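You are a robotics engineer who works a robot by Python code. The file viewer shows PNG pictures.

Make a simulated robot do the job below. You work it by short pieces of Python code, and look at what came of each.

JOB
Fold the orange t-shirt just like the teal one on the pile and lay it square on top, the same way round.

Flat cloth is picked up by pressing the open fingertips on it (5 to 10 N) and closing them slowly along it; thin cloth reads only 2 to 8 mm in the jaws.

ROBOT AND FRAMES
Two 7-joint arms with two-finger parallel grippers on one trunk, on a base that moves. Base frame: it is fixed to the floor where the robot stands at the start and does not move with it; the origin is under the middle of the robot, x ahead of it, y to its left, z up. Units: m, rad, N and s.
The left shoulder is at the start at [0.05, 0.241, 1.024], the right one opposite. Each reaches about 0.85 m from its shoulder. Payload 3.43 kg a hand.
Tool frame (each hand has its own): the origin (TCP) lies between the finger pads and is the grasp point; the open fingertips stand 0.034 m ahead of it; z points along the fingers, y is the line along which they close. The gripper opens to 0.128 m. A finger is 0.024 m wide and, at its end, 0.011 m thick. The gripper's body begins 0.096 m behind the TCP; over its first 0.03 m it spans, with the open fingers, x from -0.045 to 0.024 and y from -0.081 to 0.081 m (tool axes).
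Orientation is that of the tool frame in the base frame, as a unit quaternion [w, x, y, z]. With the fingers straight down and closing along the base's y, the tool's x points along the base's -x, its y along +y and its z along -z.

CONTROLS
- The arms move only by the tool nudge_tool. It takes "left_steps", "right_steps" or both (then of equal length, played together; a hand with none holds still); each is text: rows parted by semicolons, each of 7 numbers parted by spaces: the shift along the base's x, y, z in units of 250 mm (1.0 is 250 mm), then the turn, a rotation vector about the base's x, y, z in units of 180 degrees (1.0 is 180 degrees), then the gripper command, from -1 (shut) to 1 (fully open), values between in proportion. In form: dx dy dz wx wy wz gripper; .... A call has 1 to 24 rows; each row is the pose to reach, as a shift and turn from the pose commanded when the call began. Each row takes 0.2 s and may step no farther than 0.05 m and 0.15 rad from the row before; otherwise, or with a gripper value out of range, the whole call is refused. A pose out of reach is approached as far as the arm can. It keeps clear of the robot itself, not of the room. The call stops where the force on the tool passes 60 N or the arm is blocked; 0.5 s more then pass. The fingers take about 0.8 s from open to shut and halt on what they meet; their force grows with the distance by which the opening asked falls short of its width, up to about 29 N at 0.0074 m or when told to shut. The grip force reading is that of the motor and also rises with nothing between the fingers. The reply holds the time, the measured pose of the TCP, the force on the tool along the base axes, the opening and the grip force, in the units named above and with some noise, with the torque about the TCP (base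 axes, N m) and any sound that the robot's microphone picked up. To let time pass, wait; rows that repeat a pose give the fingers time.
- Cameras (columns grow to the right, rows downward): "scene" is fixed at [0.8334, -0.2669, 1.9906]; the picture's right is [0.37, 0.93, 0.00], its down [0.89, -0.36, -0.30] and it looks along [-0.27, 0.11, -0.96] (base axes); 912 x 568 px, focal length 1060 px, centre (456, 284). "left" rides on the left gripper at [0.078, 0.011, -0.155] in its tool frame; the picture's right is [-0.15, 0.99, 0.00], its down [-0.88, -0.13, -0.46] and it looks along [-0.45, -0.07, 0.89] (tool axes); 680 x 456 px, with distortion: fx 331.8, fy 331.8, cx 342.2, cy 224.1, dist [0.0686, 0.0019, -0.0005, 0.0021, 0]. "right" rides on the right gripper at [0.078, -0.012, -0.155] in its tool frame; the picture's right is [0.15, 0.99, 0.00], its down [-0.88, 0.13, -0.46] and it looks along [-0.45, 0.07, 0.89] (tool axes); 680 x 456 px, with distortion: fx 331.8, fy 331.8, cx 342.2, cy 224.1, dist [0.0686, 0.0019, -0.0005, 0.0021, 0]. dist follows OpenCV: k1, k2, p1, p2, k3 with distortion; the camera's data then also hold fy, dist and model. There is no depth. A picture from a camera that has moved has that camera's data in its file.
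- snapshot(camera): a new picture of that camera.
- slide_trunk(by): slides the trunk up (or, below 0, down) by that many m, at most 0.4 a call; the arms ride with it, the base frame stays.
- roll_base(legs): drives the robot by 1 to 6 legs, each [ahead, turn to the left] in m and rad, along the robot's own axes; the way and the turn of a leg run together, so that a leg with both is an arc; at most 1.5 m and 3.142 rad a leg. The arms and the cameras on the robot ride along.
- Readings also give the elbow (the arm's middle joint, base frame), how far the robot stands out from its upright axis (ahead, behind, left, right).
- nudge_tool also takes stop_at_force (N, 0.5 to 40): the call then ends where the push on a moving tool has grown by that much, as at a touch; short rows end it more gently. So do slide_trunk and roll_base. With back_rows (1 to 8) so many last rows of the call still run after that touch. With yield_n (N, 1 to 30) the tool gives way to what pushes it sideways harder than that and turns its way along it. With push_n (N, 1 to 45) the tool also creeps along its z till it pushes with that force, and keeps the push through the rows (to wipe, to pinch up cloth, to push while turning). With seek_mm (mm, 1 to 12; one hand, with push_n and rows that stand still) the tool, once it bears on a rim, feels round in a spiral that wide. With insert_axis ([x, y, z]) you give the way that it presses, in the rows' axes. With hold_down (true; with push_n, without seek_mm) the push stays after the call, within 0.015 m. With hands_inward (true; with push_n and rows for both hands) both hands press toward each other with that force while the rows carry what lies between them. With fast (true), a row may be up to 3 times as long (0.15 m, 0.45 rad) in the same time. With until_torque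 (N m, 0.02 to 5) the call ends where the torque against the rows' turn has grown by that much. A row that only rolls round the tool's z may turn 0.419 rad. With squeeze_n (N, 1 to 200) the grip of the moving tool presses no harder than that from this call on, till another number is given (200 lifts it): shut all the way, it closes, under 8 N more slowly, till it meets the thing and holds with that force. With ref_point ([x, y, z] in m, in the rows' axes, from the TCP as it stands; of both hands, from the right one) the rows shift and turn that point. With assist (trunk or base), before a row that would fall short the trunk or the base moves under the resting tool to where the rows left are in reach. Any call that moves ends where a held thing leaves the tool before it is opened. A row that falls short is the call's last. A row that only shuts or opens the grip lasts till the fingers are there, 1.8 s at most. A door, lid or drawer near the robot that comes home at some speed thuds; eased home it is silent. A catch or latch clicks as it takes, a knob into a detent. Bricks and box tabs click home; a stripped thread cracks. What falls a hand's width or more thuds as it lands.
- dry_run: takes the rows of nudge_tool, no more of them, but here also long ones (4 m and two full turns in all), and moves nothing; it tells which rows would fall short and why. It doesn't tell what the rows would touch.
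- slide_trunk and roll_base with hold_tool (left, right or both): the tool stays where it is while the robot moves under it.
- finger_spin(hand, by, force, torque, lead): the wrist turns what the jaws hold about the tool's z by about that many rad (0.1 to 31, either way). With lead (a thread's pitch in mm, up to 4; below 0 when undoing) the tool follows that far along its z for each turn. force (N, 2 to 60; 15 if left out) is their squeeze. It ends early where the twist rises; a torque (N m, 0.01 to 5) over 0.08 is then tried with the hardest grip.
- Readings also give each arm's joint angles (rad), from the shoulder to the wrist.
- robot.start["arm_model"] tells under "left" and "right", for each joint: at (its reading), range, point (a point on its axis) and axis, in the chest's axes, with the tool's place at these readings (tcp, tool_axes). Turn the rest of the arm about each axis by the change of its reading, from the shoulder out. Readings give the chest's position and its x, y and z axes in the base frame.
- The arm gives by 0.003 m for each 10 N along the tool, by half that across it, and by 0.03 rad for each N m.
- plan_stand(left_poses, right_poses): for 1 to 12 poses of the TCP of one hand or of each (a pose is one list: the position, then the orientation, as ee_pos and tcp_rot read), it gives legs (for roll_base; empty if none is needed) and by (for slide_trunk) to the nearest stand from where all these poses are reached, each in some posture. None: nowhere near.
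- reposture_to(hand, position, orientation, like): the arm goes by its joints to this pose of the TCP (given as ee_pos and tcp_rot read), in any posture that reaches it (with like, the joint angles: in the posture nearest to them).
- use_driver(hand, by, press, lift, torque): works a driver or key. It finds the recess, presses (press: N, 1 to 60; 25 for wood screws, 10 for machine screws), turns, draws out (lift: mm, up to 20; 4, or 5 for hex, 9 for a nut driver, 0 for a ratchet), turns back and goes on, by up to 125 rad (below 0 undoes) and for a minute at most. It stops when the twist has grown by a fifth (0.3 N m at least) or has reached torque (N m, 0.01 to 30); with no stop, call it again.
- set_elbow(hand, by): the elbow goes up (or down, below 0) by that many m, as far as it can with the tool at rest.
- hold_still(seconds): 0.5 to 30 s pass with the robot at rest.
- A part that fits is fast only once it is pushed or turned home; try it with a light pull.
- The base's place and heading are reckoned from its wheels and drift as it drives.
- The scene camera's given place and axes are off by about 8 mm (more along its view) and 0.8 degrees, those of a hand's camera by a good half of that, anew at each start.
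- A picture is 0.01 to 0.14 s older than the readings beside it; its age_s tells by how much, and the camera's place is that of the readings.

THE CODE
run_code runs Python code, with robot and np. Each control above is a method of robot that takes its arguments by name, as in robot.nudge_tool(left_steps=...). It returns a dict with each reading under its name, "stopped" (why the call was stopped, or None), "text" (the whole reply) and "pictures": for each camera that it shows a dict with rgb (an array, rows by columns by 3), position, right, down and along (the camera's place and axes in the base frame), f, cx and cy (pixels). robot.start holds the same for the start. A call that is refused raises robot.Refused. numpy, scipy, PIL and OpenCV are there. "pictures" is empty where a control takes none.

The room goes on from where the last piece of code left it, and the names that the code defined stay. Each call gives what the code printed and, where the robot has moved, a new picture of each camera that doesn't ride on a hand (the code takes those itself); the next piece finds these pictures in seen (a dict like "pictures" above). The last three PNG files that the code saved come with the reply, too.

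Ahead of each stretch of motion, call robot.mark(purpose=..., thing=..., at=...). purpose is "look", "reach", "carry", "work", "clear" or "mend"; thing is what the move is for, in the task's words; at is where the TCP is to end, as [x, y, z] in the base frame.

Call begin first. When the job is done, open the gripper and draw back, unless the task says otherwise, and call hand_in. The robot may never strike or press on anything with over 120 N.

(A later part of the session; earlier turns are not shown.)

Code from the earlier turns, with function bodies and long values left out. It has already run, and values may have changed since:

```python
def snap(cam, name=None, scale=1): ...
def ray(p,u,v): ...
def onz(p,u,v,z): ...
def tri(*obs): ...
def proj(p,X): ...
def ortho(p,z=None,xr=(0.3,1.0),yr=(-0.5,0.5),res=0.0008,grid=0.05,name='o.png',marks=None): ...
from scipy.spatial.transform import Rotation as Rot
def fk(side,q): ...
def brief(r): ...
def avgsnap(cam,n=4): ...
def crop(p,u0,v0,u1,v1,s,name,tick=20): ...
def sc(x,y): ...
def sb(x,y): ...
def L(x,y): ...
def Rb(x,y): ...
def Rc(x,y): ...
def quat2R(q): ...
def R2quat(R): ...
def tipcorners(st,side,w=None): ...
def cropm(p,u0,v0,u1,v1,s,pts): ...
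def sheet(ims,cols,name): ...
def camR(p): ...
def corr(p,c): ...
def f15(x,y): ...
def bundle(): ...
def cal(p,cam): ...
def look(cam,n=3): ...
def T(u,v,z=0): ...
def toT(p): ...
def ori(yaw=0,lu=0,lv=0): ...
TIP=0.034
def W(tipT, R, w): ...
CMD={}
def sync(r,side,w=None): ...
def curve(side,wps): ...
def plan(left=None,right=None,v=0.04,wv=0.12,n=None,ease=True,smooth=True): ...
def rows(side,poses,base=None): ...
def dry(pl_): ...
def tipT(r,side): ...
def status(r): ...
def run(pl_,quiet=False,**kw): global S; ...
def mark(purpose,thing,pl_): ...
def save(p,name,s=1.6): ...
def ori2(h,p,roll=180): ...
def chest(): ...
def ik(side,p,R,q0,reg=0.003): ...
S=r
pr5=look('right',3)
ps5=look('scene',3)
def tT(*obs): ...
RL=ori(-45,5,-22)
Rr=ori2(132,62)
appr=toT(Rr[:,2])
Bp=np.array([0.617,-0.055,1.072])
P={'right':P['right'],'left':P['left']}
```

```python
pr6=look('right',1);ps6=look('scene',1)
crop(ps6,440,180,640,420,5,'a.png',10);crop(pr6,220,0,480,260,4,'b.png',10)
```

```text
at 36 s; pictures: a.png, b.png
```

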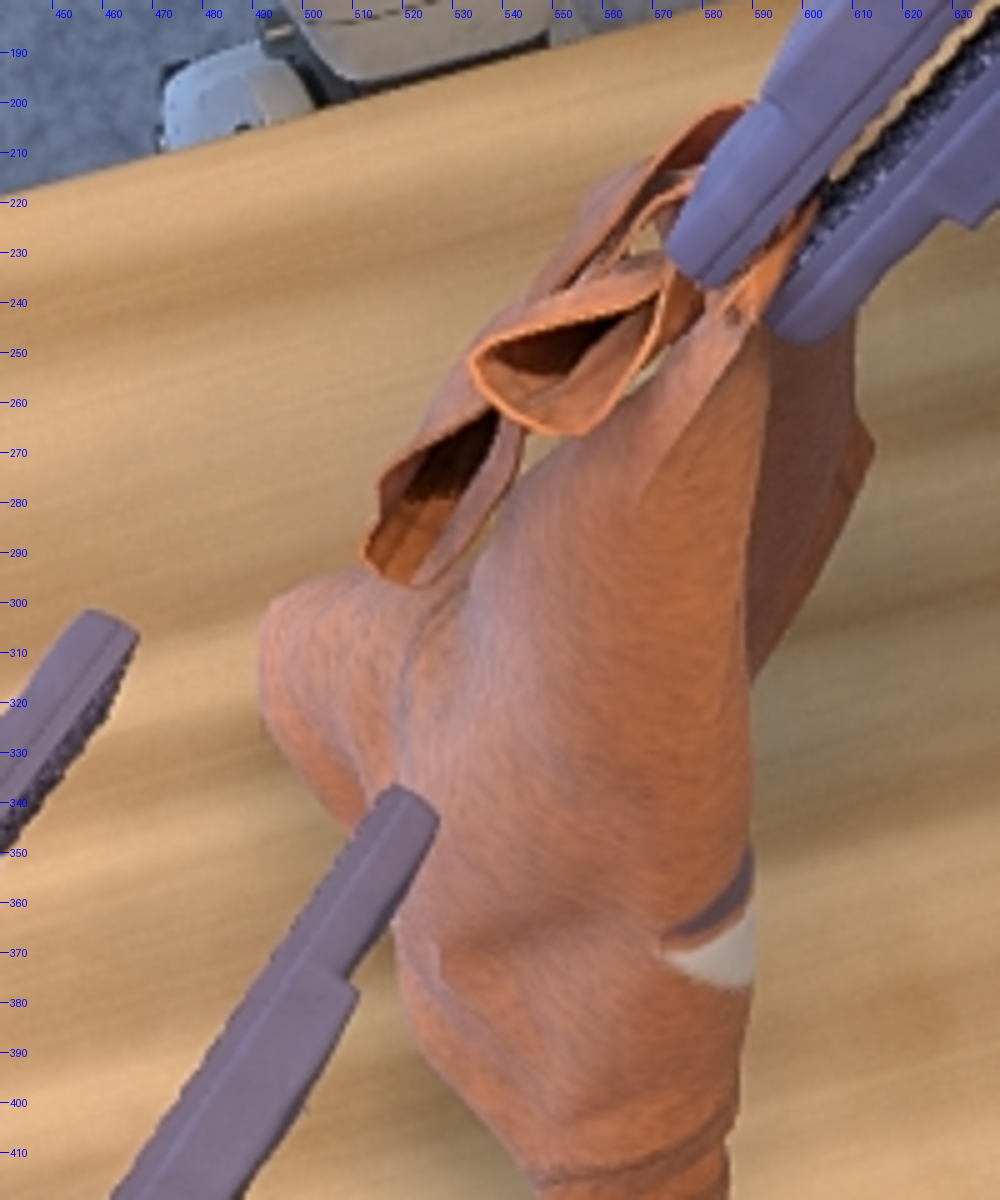

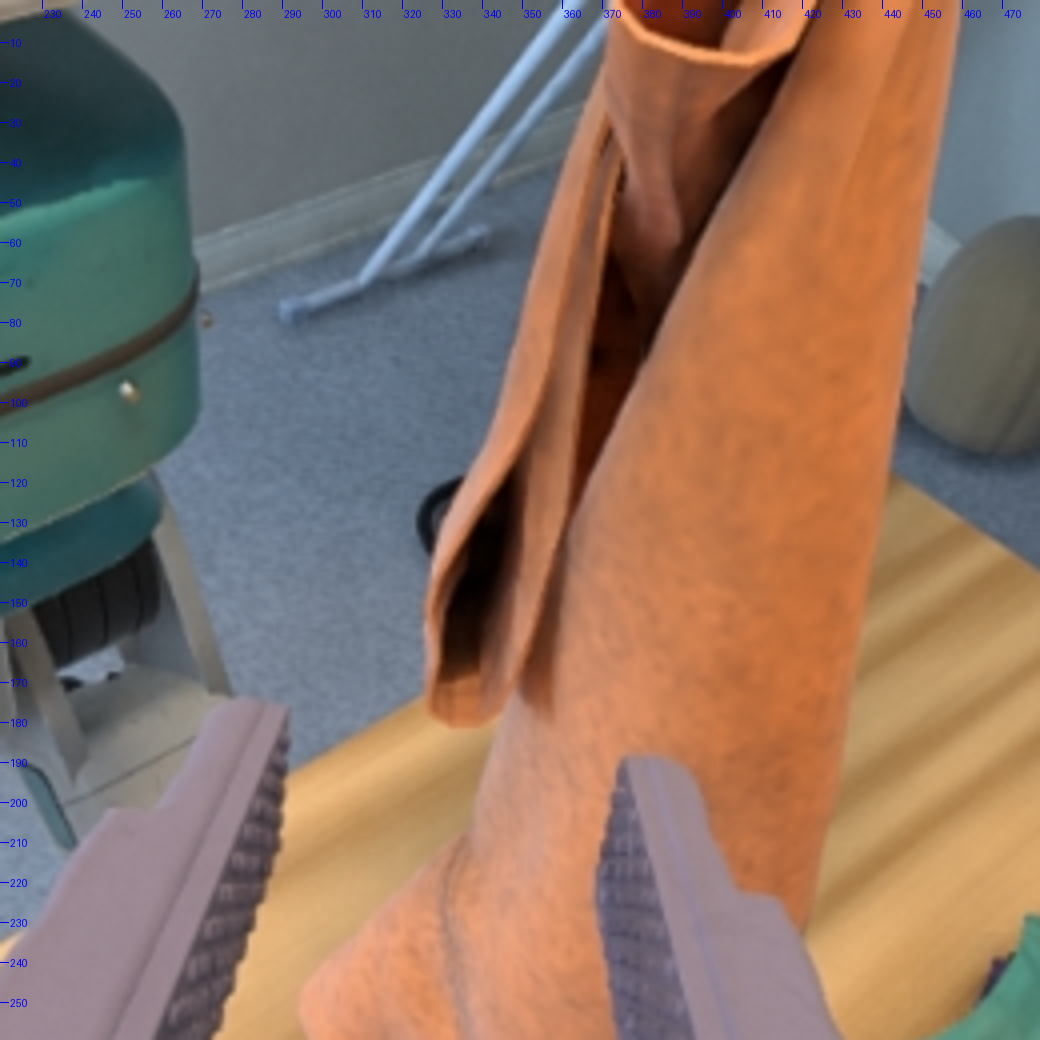

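```python
pr6=look('right',2);ps6=look('scene',2)
crop(ps6,480,220,600,340,8,'a.png',10);crop(pr6,290,70,410,210,7,'b.png',10)
def inTool(side,X):
    R=quat2R(S[side+'_tcp_rot']); return R.T@(X-np.array(S[side+'_ee_pos'])-R[:,2]*TIP)
for a,b in [((516,295),(333,181)),((512,290),(326.5,176)),((523,297),(343,179)),((515,276),(326,150)),((543,274),(357,135)),((550,267),(400,15))]:
    X,e=tri((ps6,*a),(pr6,*b)); print(a,b,toT(X),inTool('right',X),np.round(e,4))
```

```text
(516, 295) (333, 181) [ 0.6149 -0.0508  1.0579] [-0.0102  0.0005  0.0604] [0.0005 0.0005]
(512, 290) (326.5, 176) [ 0.61   -0.0534  1.061 ] [-0.0068 -0.0049  0.0601] [0.0007 0.0007]
(523, 297) (343, 179) [ 0.6198 -0.0455  1.0612] [-0.0069  0.0076  0.0594] [0.0001 0.0001]
(515, 276) (326, 150) [ 0.6033 -0.05    1.081 ] [ 0.0142 -0.0076  0.0569] [0.001 0.001]
(543, 274) (357, 135) [ 0.6108 -0.0265  1.0889] [0.027  0.0137 0.0641] [0.0009 0.0009]
(550, 267) (400, 15) [ 0.6299 -0.036   1.1794] [0.0975 0.0214 0.0039] [0.0027 0.0027]
at 36 s; pictures: a.png, b.png
```

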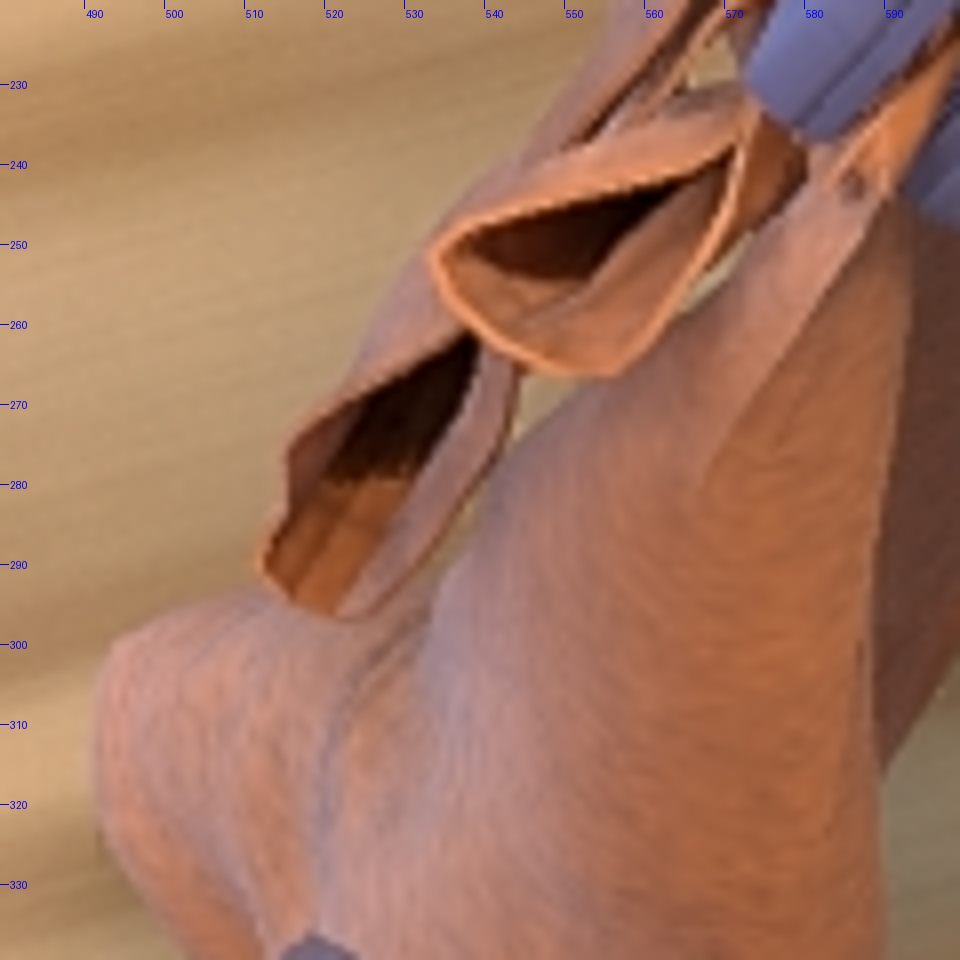

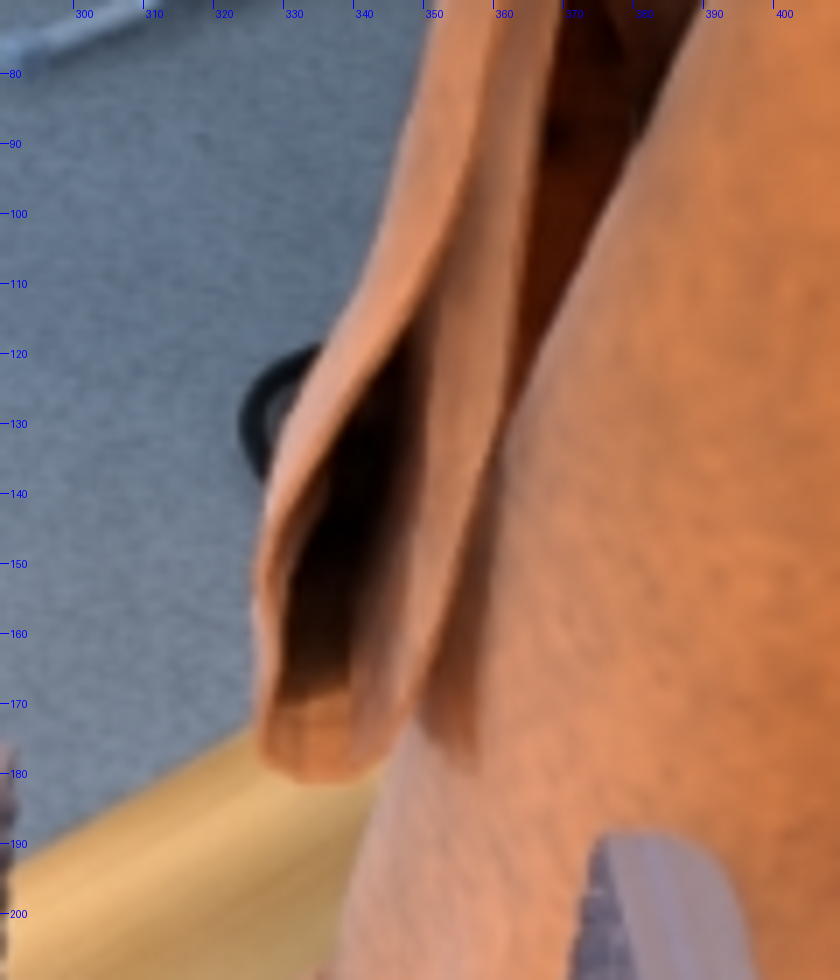

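```python
def toolshift(side,d,w,base=None):
    p,R,_=base or CMD[side]; return (p+R@np.array(d),R,w)
P=plan(right=[toolshift('right',(0.003,-0.003,0.045),0.036),toolshift('right',(0.004,-0.003,0.083),0.036)],v=0.018)
mark('reach','second hem corner of the orange t-shirt',P)
r=run(P)
pr6=look('right',1);ps6=look('scene',1)
crop(ps6,470,200,620,350,7,'a.png',10);crop(pr6,250,70,430,280,5,'b.png',10)
```

```text
t 37.4 stopped None chest z 1.1442
  left tip [ 0.6202 -0.0001  1.2097] err [ 0.0001 -0.0001 -0.0003] F [0.9, -0.9, -2.7] w 0.0058 g 3.2 q [2.299, 0.525, -1.517, 1.538, -0.85, 1.587, -2.733] elb [0.513, 0.292, 1.33]
  right tip [ 0.5938 -0.0339  1.06  ] err [-0.0001  0.0002 -0.    ] F [4.7, -0.3, -1.7] w 0.036 g 0.1 q [1.78, 0.538, -1.763, 1.393, -0.295, 1.47, -1.569] elb [0.489, -0.472, 1.198]
  >> right joints allow a turn about the tool's z of: [5.061, -1.745]
at 38 s; pictures: scene, a.png, b.png
```

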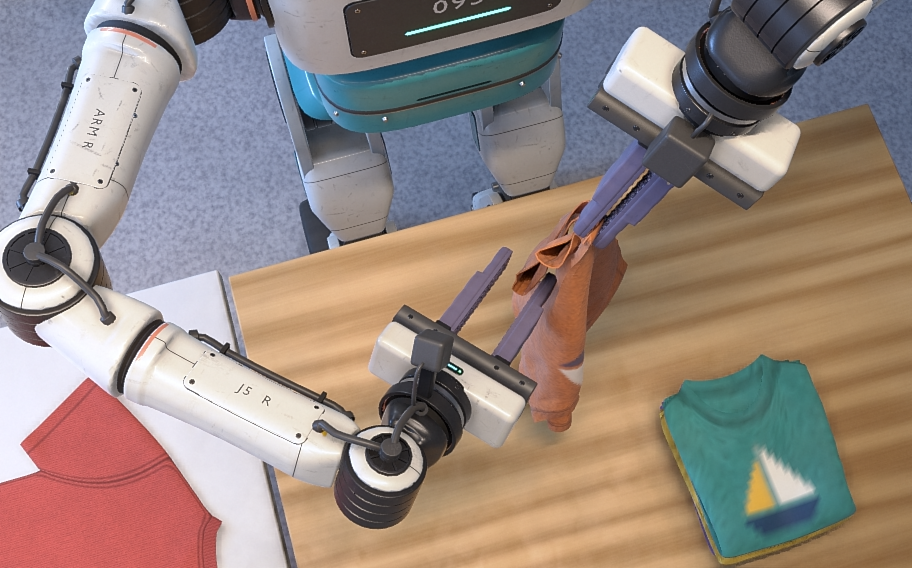

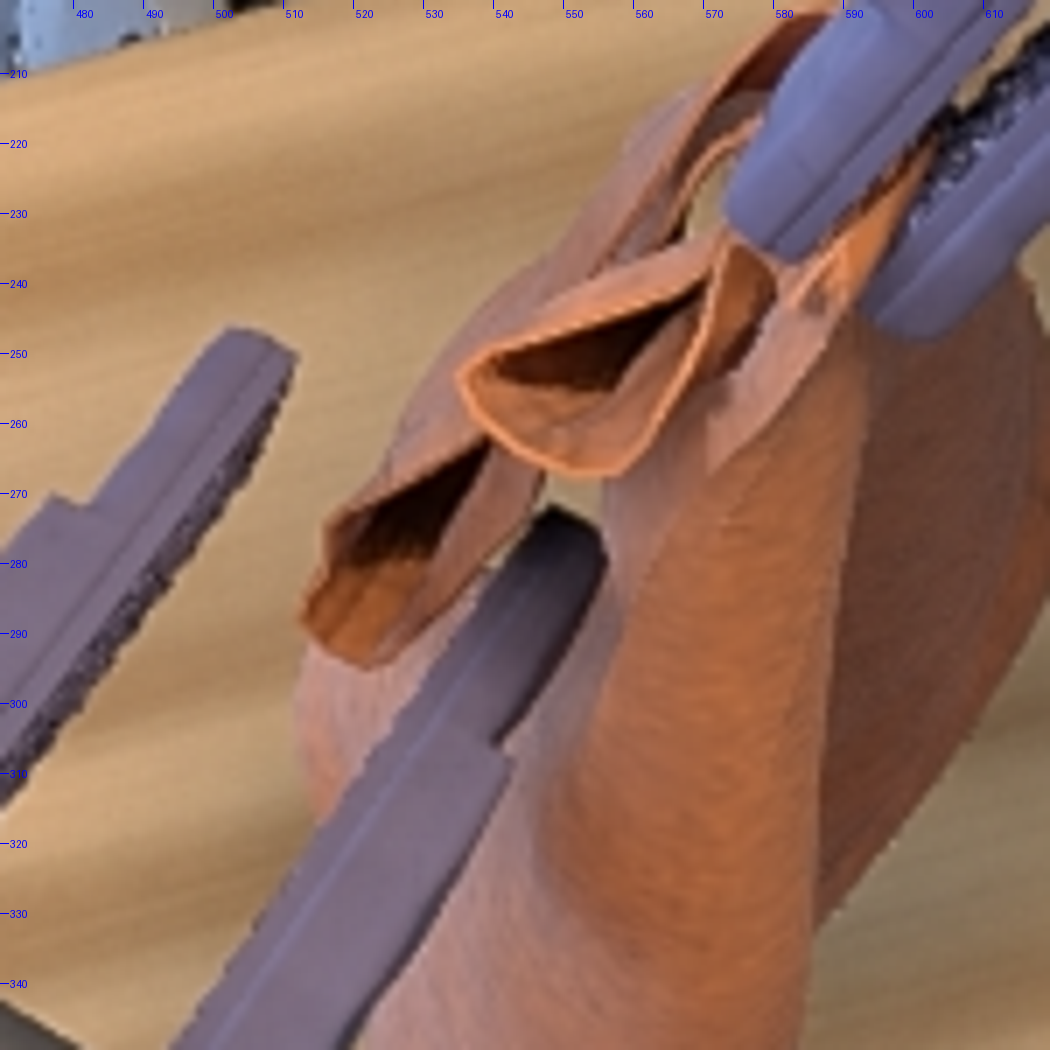

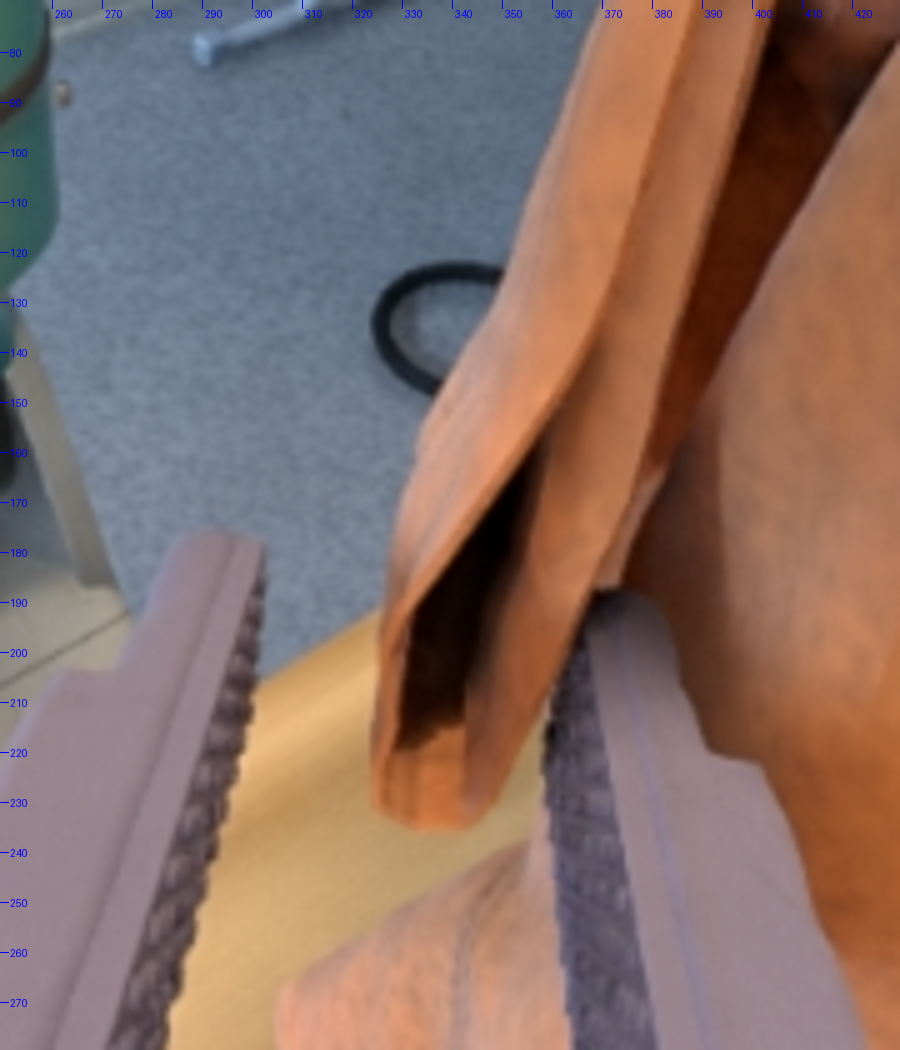

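```python
P={'right':[toolshift('right',(-0.001,0.001,0),0.0)]}
mark('reach','second hem corner of the orange t-shirt',P)
r=run(P)
P=plan(right=[W((0.615,-0.10,1.15),ori2(105,35),0.0),W((0.62,-0.12,1.215),ori2(90,10),0.0)],
       left=[W((0.62,0.05,1.17),ori(25,0,-38),0.0),W((0.62,-0.03,1.075),ori2(-90,62),0.0)],v=0.025,wv=0.125)
d=dry(P)
```

```text
t 38.5 stopped None chest z 1.1442
  left tip [0.6203 0.     1.2098] err [ 0.0002 -0.     -0.0002] F [1.0, -1.0, -2.7] w 0.0058 g 3.4 q [2.299, 0.525, -1.517, 1.538, -0.85, 1.587, -2.733] elb [0.512, 0.292, 1.33]
  right tip [ 0.5955 -0.0332  1.059 ] err [ 0.0006  0.0005 -0.0001] F [3.9, -0.4, -1.7] w 0.0027 g 29.4 q [1.777, 0.532, -1.763, 1.384, -0.297, 1.471, -1.573] elb [0.49, -0.471, 1.197]
  >> right joints allow a turn about the tool's z of: [5.061, -1.745]
24 rows: every row is in reach
at 39 s; pictures: scene
```

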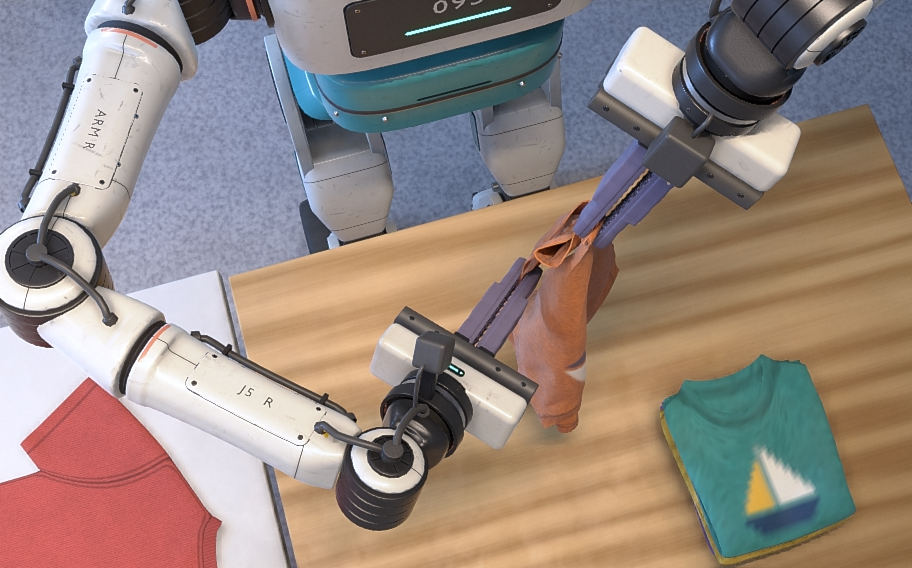

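```python
mark('work','orange t-shirt',P)
r=run(P)
pl7=look('left',1);save(pl7,'left.png',2);pr7=look('right',1);save(pr7,'right.png',2)
```

```text
t 43.9 stopped None chest z 1.1442
  left tip [ 0.6195 -0.03    1.0756] err [-0.0006  0.0001  0.0004] F [2.5, -3.2, 3.5] w 0.0036 g 29.0 q [2.072, 0.965, -1.977, 2.04, -0.429, 0.648, -1.052] elb [0.49, 0.402, 1.229]
  right tip [ 0.6199 -0.1192  1.2142] err [-0.0001  0.0008 -0.0008] F [1.6, 0.7, -5.6] w 0.0027 g 29.6 q [2.569, 0.405, -1.95, 1.365, -0.599, 1.7, -0.656] elb [0.387, -0.424, 1.386]
  >> left joints allow a turn about the tool's z of: [2.269, -4.712]
  >> right joints allow a turn about the tool's z of: [4.014, -2.618]
at 45 s; pictures: scene, left.png, right.png
```

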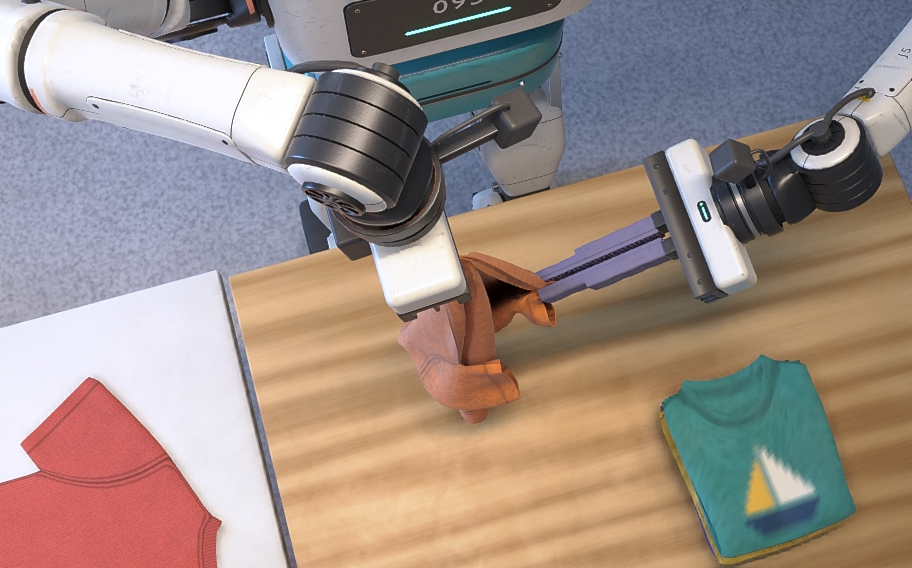

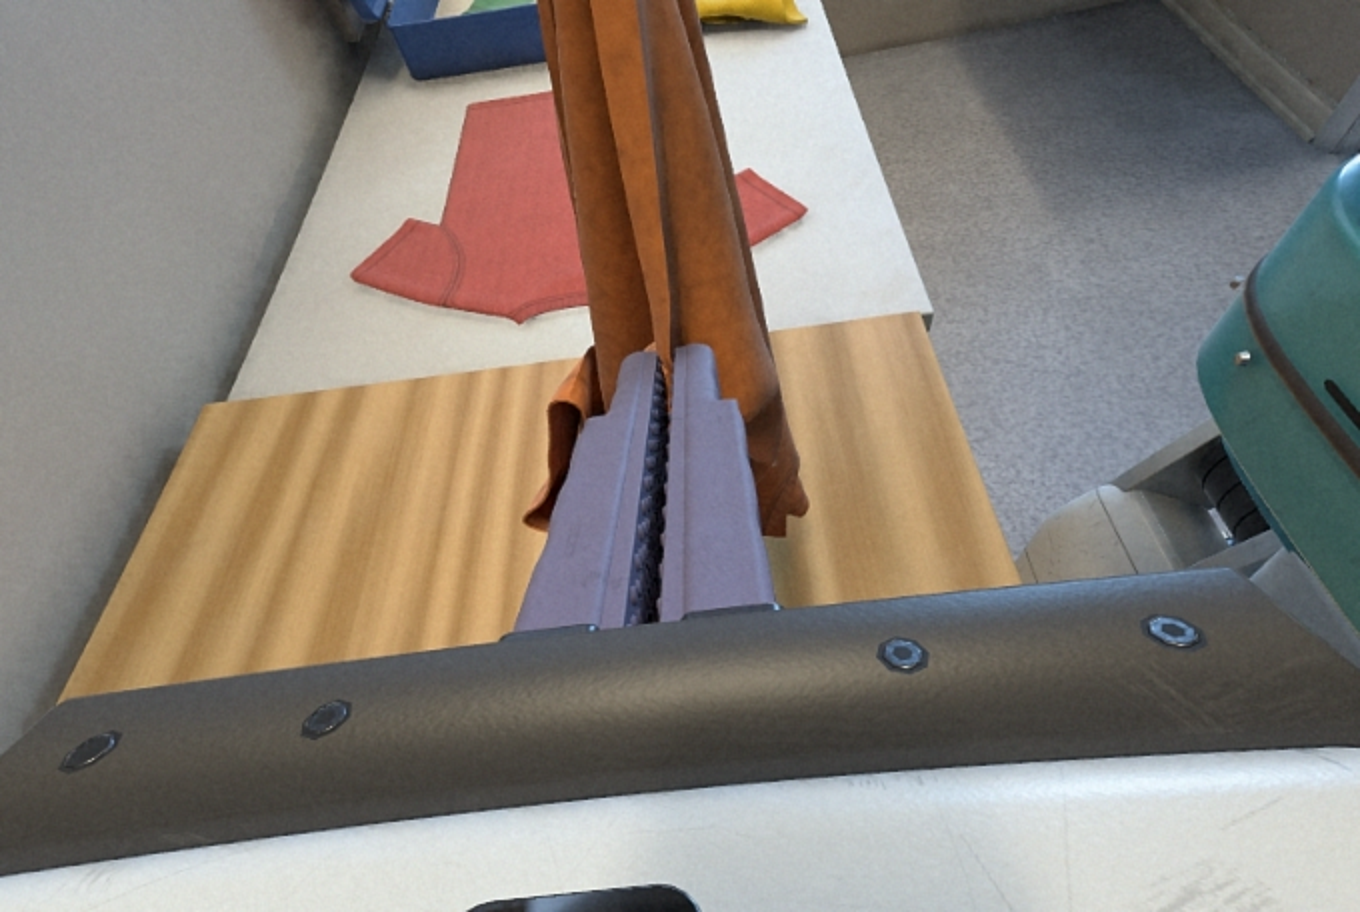

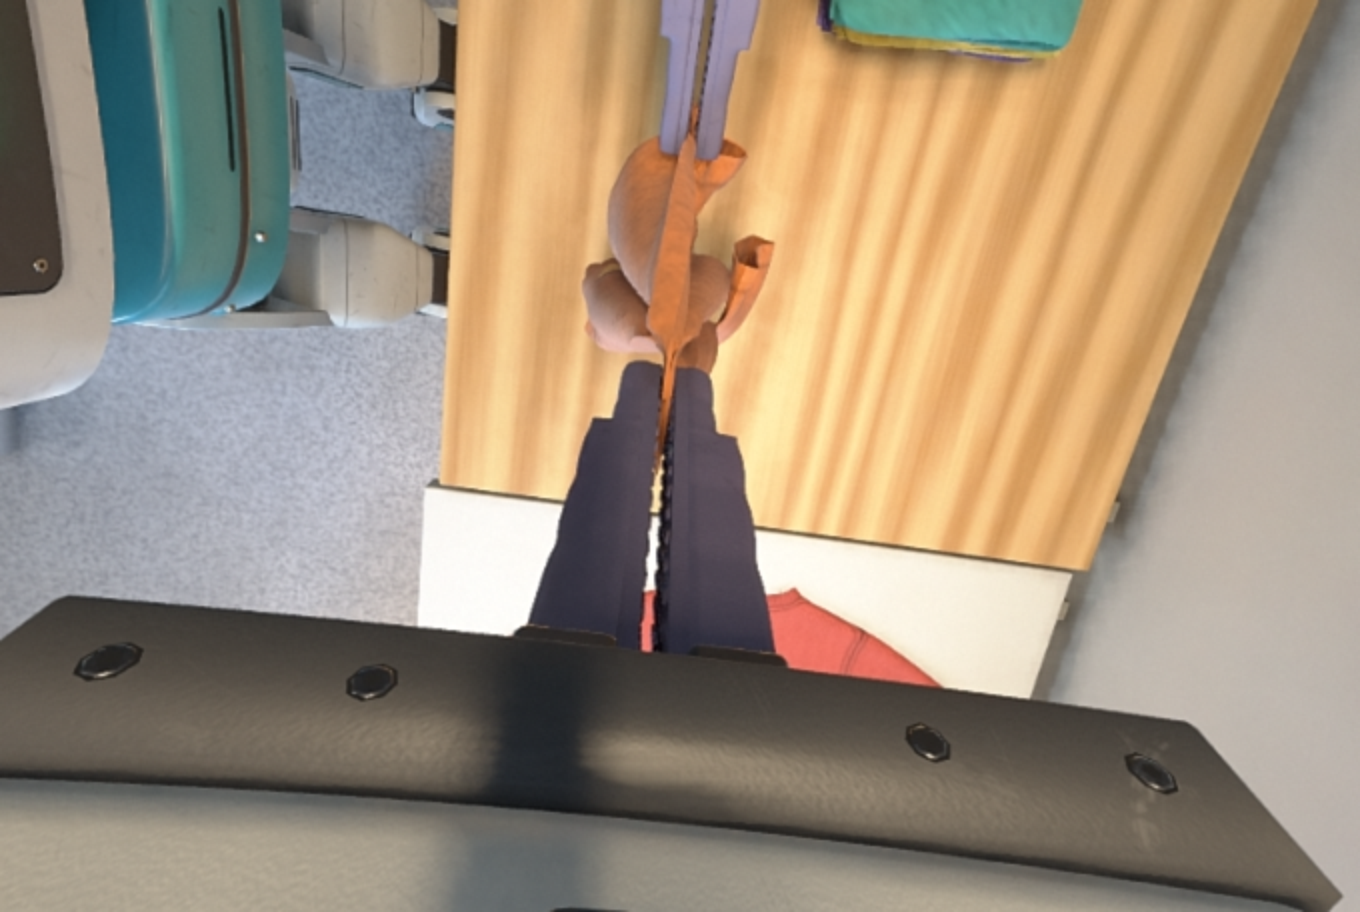

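```python
ps7=look('scene',1)
print(tT((ps7,554,325),(pr7,373,78)))
RLc=ori2(-90,62)
P=plan(left=[W((0.62,-0.03,1.075),RLc,0.035),W((0.63,0.005,1.07),RLc,0.045),W((0.645,0.01,1.025),RLc,0.045)],v=0.02)
P['left']=[P['left'][0][:2]+(0.03,)]*2+[(p,R_,max(w,0.03)) for p,R_,w in P['left']]
mark('reach','first hem corner of the orange t-shirt',P)
r=run(P)
```

```text
(array([ 0.6497, -0.0259,  1.0475]), array([0.0018, 0.0018]))
t 49.1 stopped None chest z 1.1442
  left tip [0.6448 0.01   1.0249] err [-0.0001  0.0001 -0.0002] F [2.7, -2.2, -1.8] w 0.0446 g 0.1 q [1.93, 1.026, -1.993, 1.943, -0.412, 0.73, -1.258] elb [0.487, 0.413, 1.199]
  right tip [ 0.6204 -0.1196  1.2147] err [ 0.0003  0.0003 -0.0003] F [2.1, -0.3, -2.0] w 0.0027 g 28.7 q [2.571, 0.407, -1.948, 1.363, -0.597, 1.7, -0.658] elb [0.387, -0.424, 1.386]
  >> left joints allow a turn about the tool's z of: [2.094, -4.712]
at 49 s; pictures: scene
```

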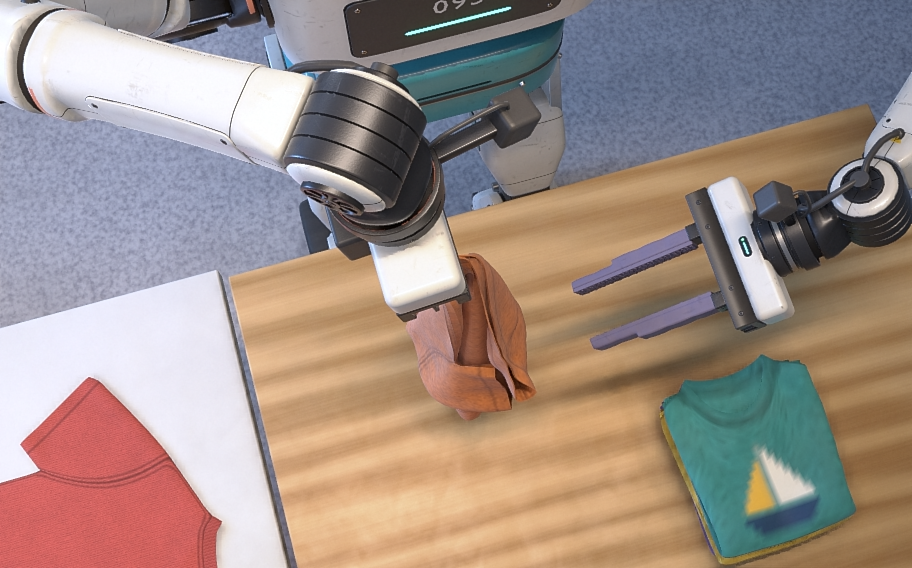

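```python
pl8=look('left',1);pr8=look('right',1);ps8=look('scene',1)
crop(pl8,200,0,480,280,4,'a.png',10);crop(pr8,270,40,410,200,6,'b.png',10);crop(ps8,380,240,620,440,5,'c.png',10)
```

```text
at 50 s; pictures: a.png, b.png, c.png
```

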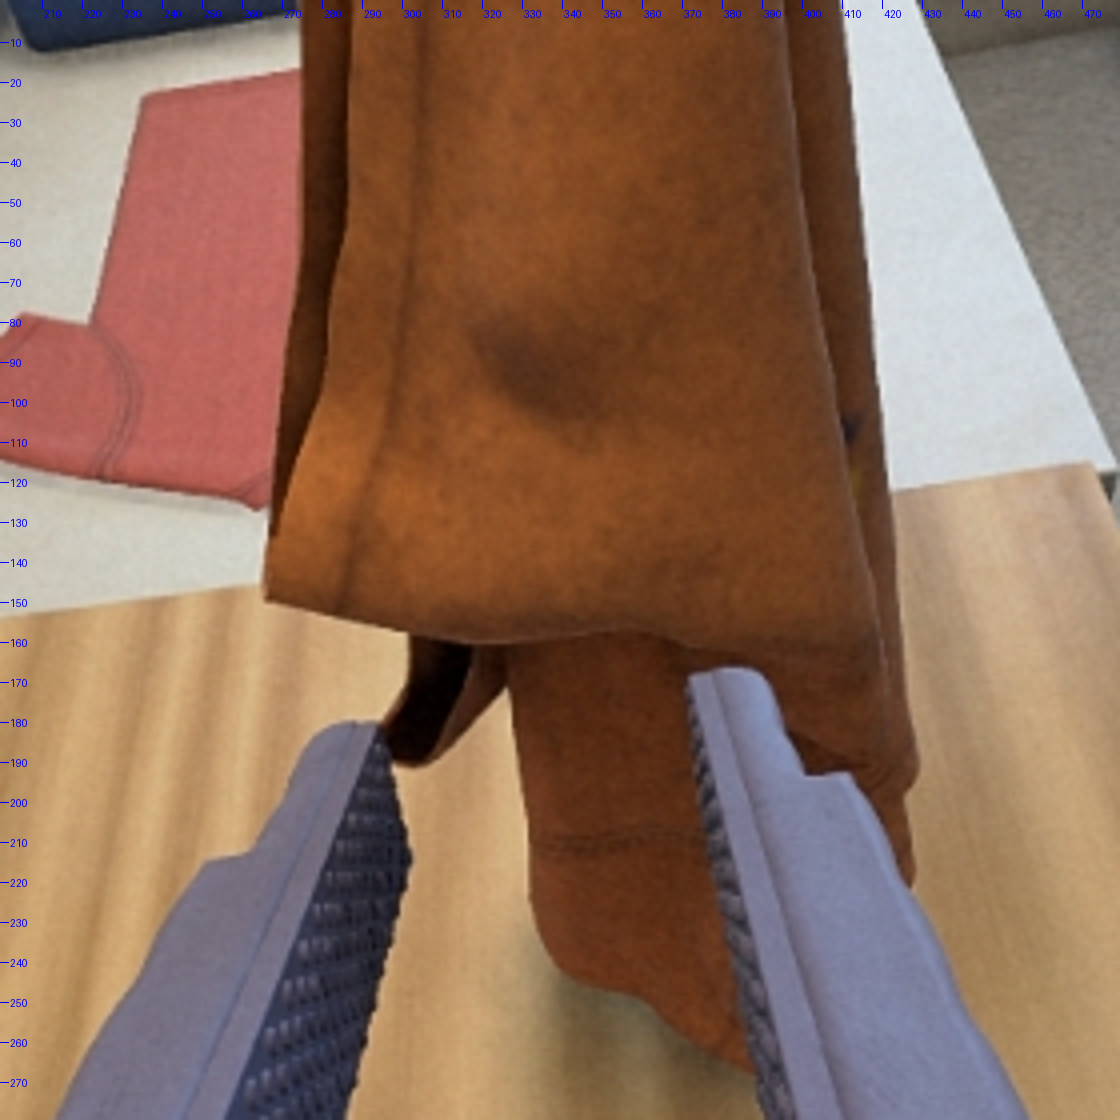

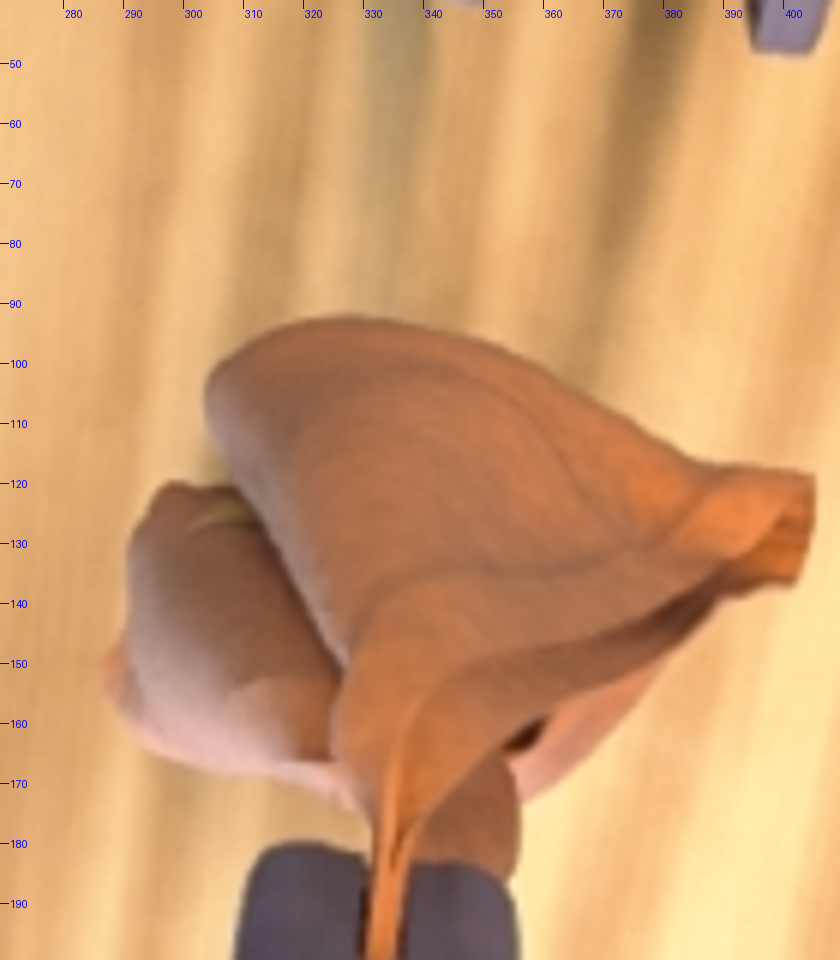

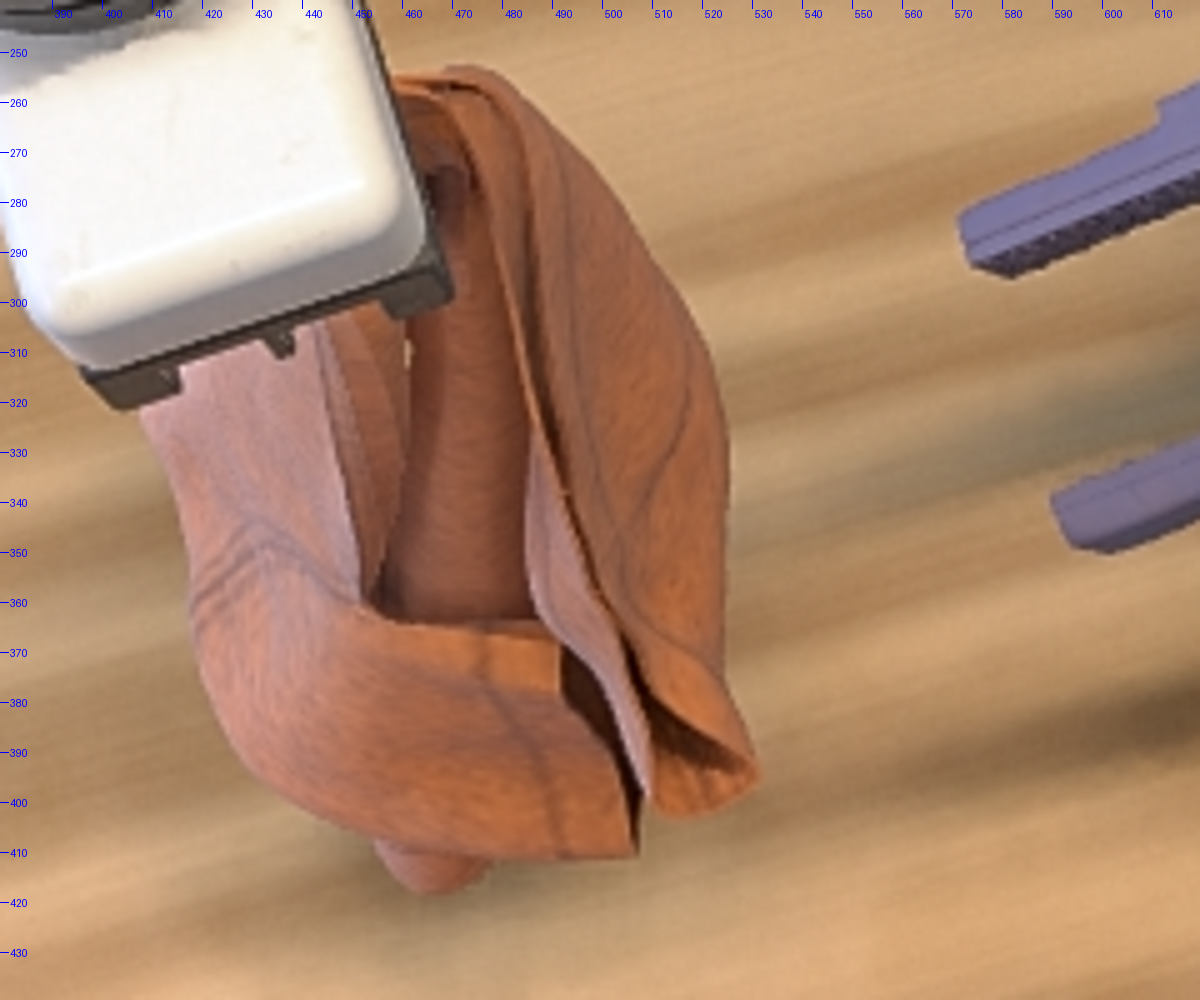

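```python
pl8=look('left',1);pr8=look('right',1);ps8=look('scene',1)
C,e=tT((ps8,531,395),(pr8,405,119),(pl8,265,150)); print(C,e)
print(tT((pr8,304,104),(pl8,420,165)))
g=tipT(S,'right'); ang=75
Cn=g+Rot.from_euler('z',ang,degrees=True).apply(C-g); print(Cn,np.linalg.norm(C-g))
RLc=ori2(-105,65); appr=toT(RLc[:,2])
RRc=Rot.from_euler('z',ang,degrees=True).as_matrix()@ori2(90,4)
P=plan(left=[W(Cn+np.array([0,0,0.012])-0.055*appr,RLc,0.045)],right=[W((0.62,-0.12,1.215),RRc,0.0)],v=0.02,wv=0.11)
d=dry(P)
```

```text
[ 0.699  -0.0595  1.0075] [0.0007 0.0006 0.0002]
(array([ 0.5768, -0.0596,  0.9669]), array([0.0002, 0.0002]))
[ 0.5827 -0.0281  1.0075] 0.229648038409829
15 rows: every row is in reach
at 50 s; pictures: scene
```

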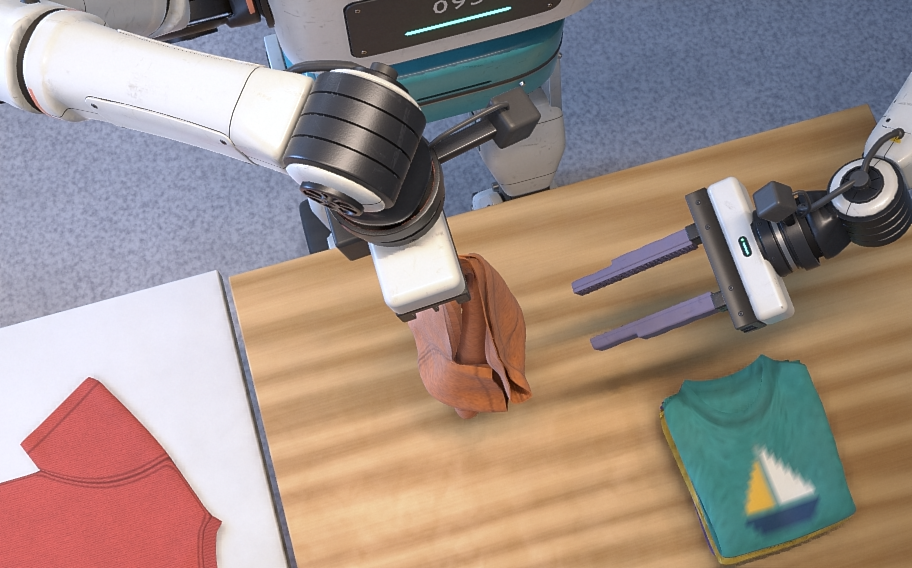

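```python
mark('reach','first hem corner of the orange t-shirt',P)
r=run(P)
```

```text
t 53.0 stopped None chest z 1.1442
  left tip [0.596  0.0202 1.0432] err [0.0004 0.0001 0.0005] F [3.8, -2.3, -1.3] w 0.0446 g 0.1 q [1.866, 1.03, -1.897, 1.883, -0.326, 1.007, -1.419] elb [0.489, 0.413, 1.189]
  right tip [ 0.6206 -0.12    1.2148] err [ 0.0006 -0.0002 -0.0002] F [2.2, -1.3, -1.1] w 0.0027 g 29.1 q [2.414, 0.291, -1.747, 1.203, -0.754, 1.943, -1.887] elb [0.43, -0.394, 1.368]
  >> left joints allow a turn about the tool's z of: [1.745, -4.887]
  >> right joints allow a turn about the tool's z of: [5.236, -1.047]
at 53 s; pictures: scene
```

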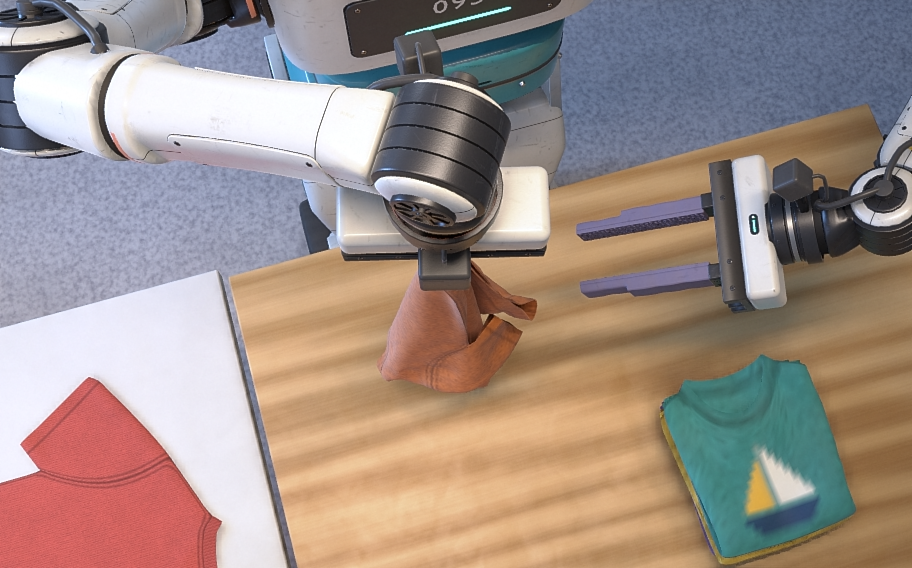

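```python
pl8=look('left',1);pr8=look('right',1);ps8=look('scene',1)
crop(pl8,200,0,480,280,4,'a.png',10);crop(pr8,250,40,450,240,5,'b.png',10);crop(ps8,380,200,620,420,5,'c.png',10)
```

```text
at 54 s; pictures: a.png, b.png, c.png
```

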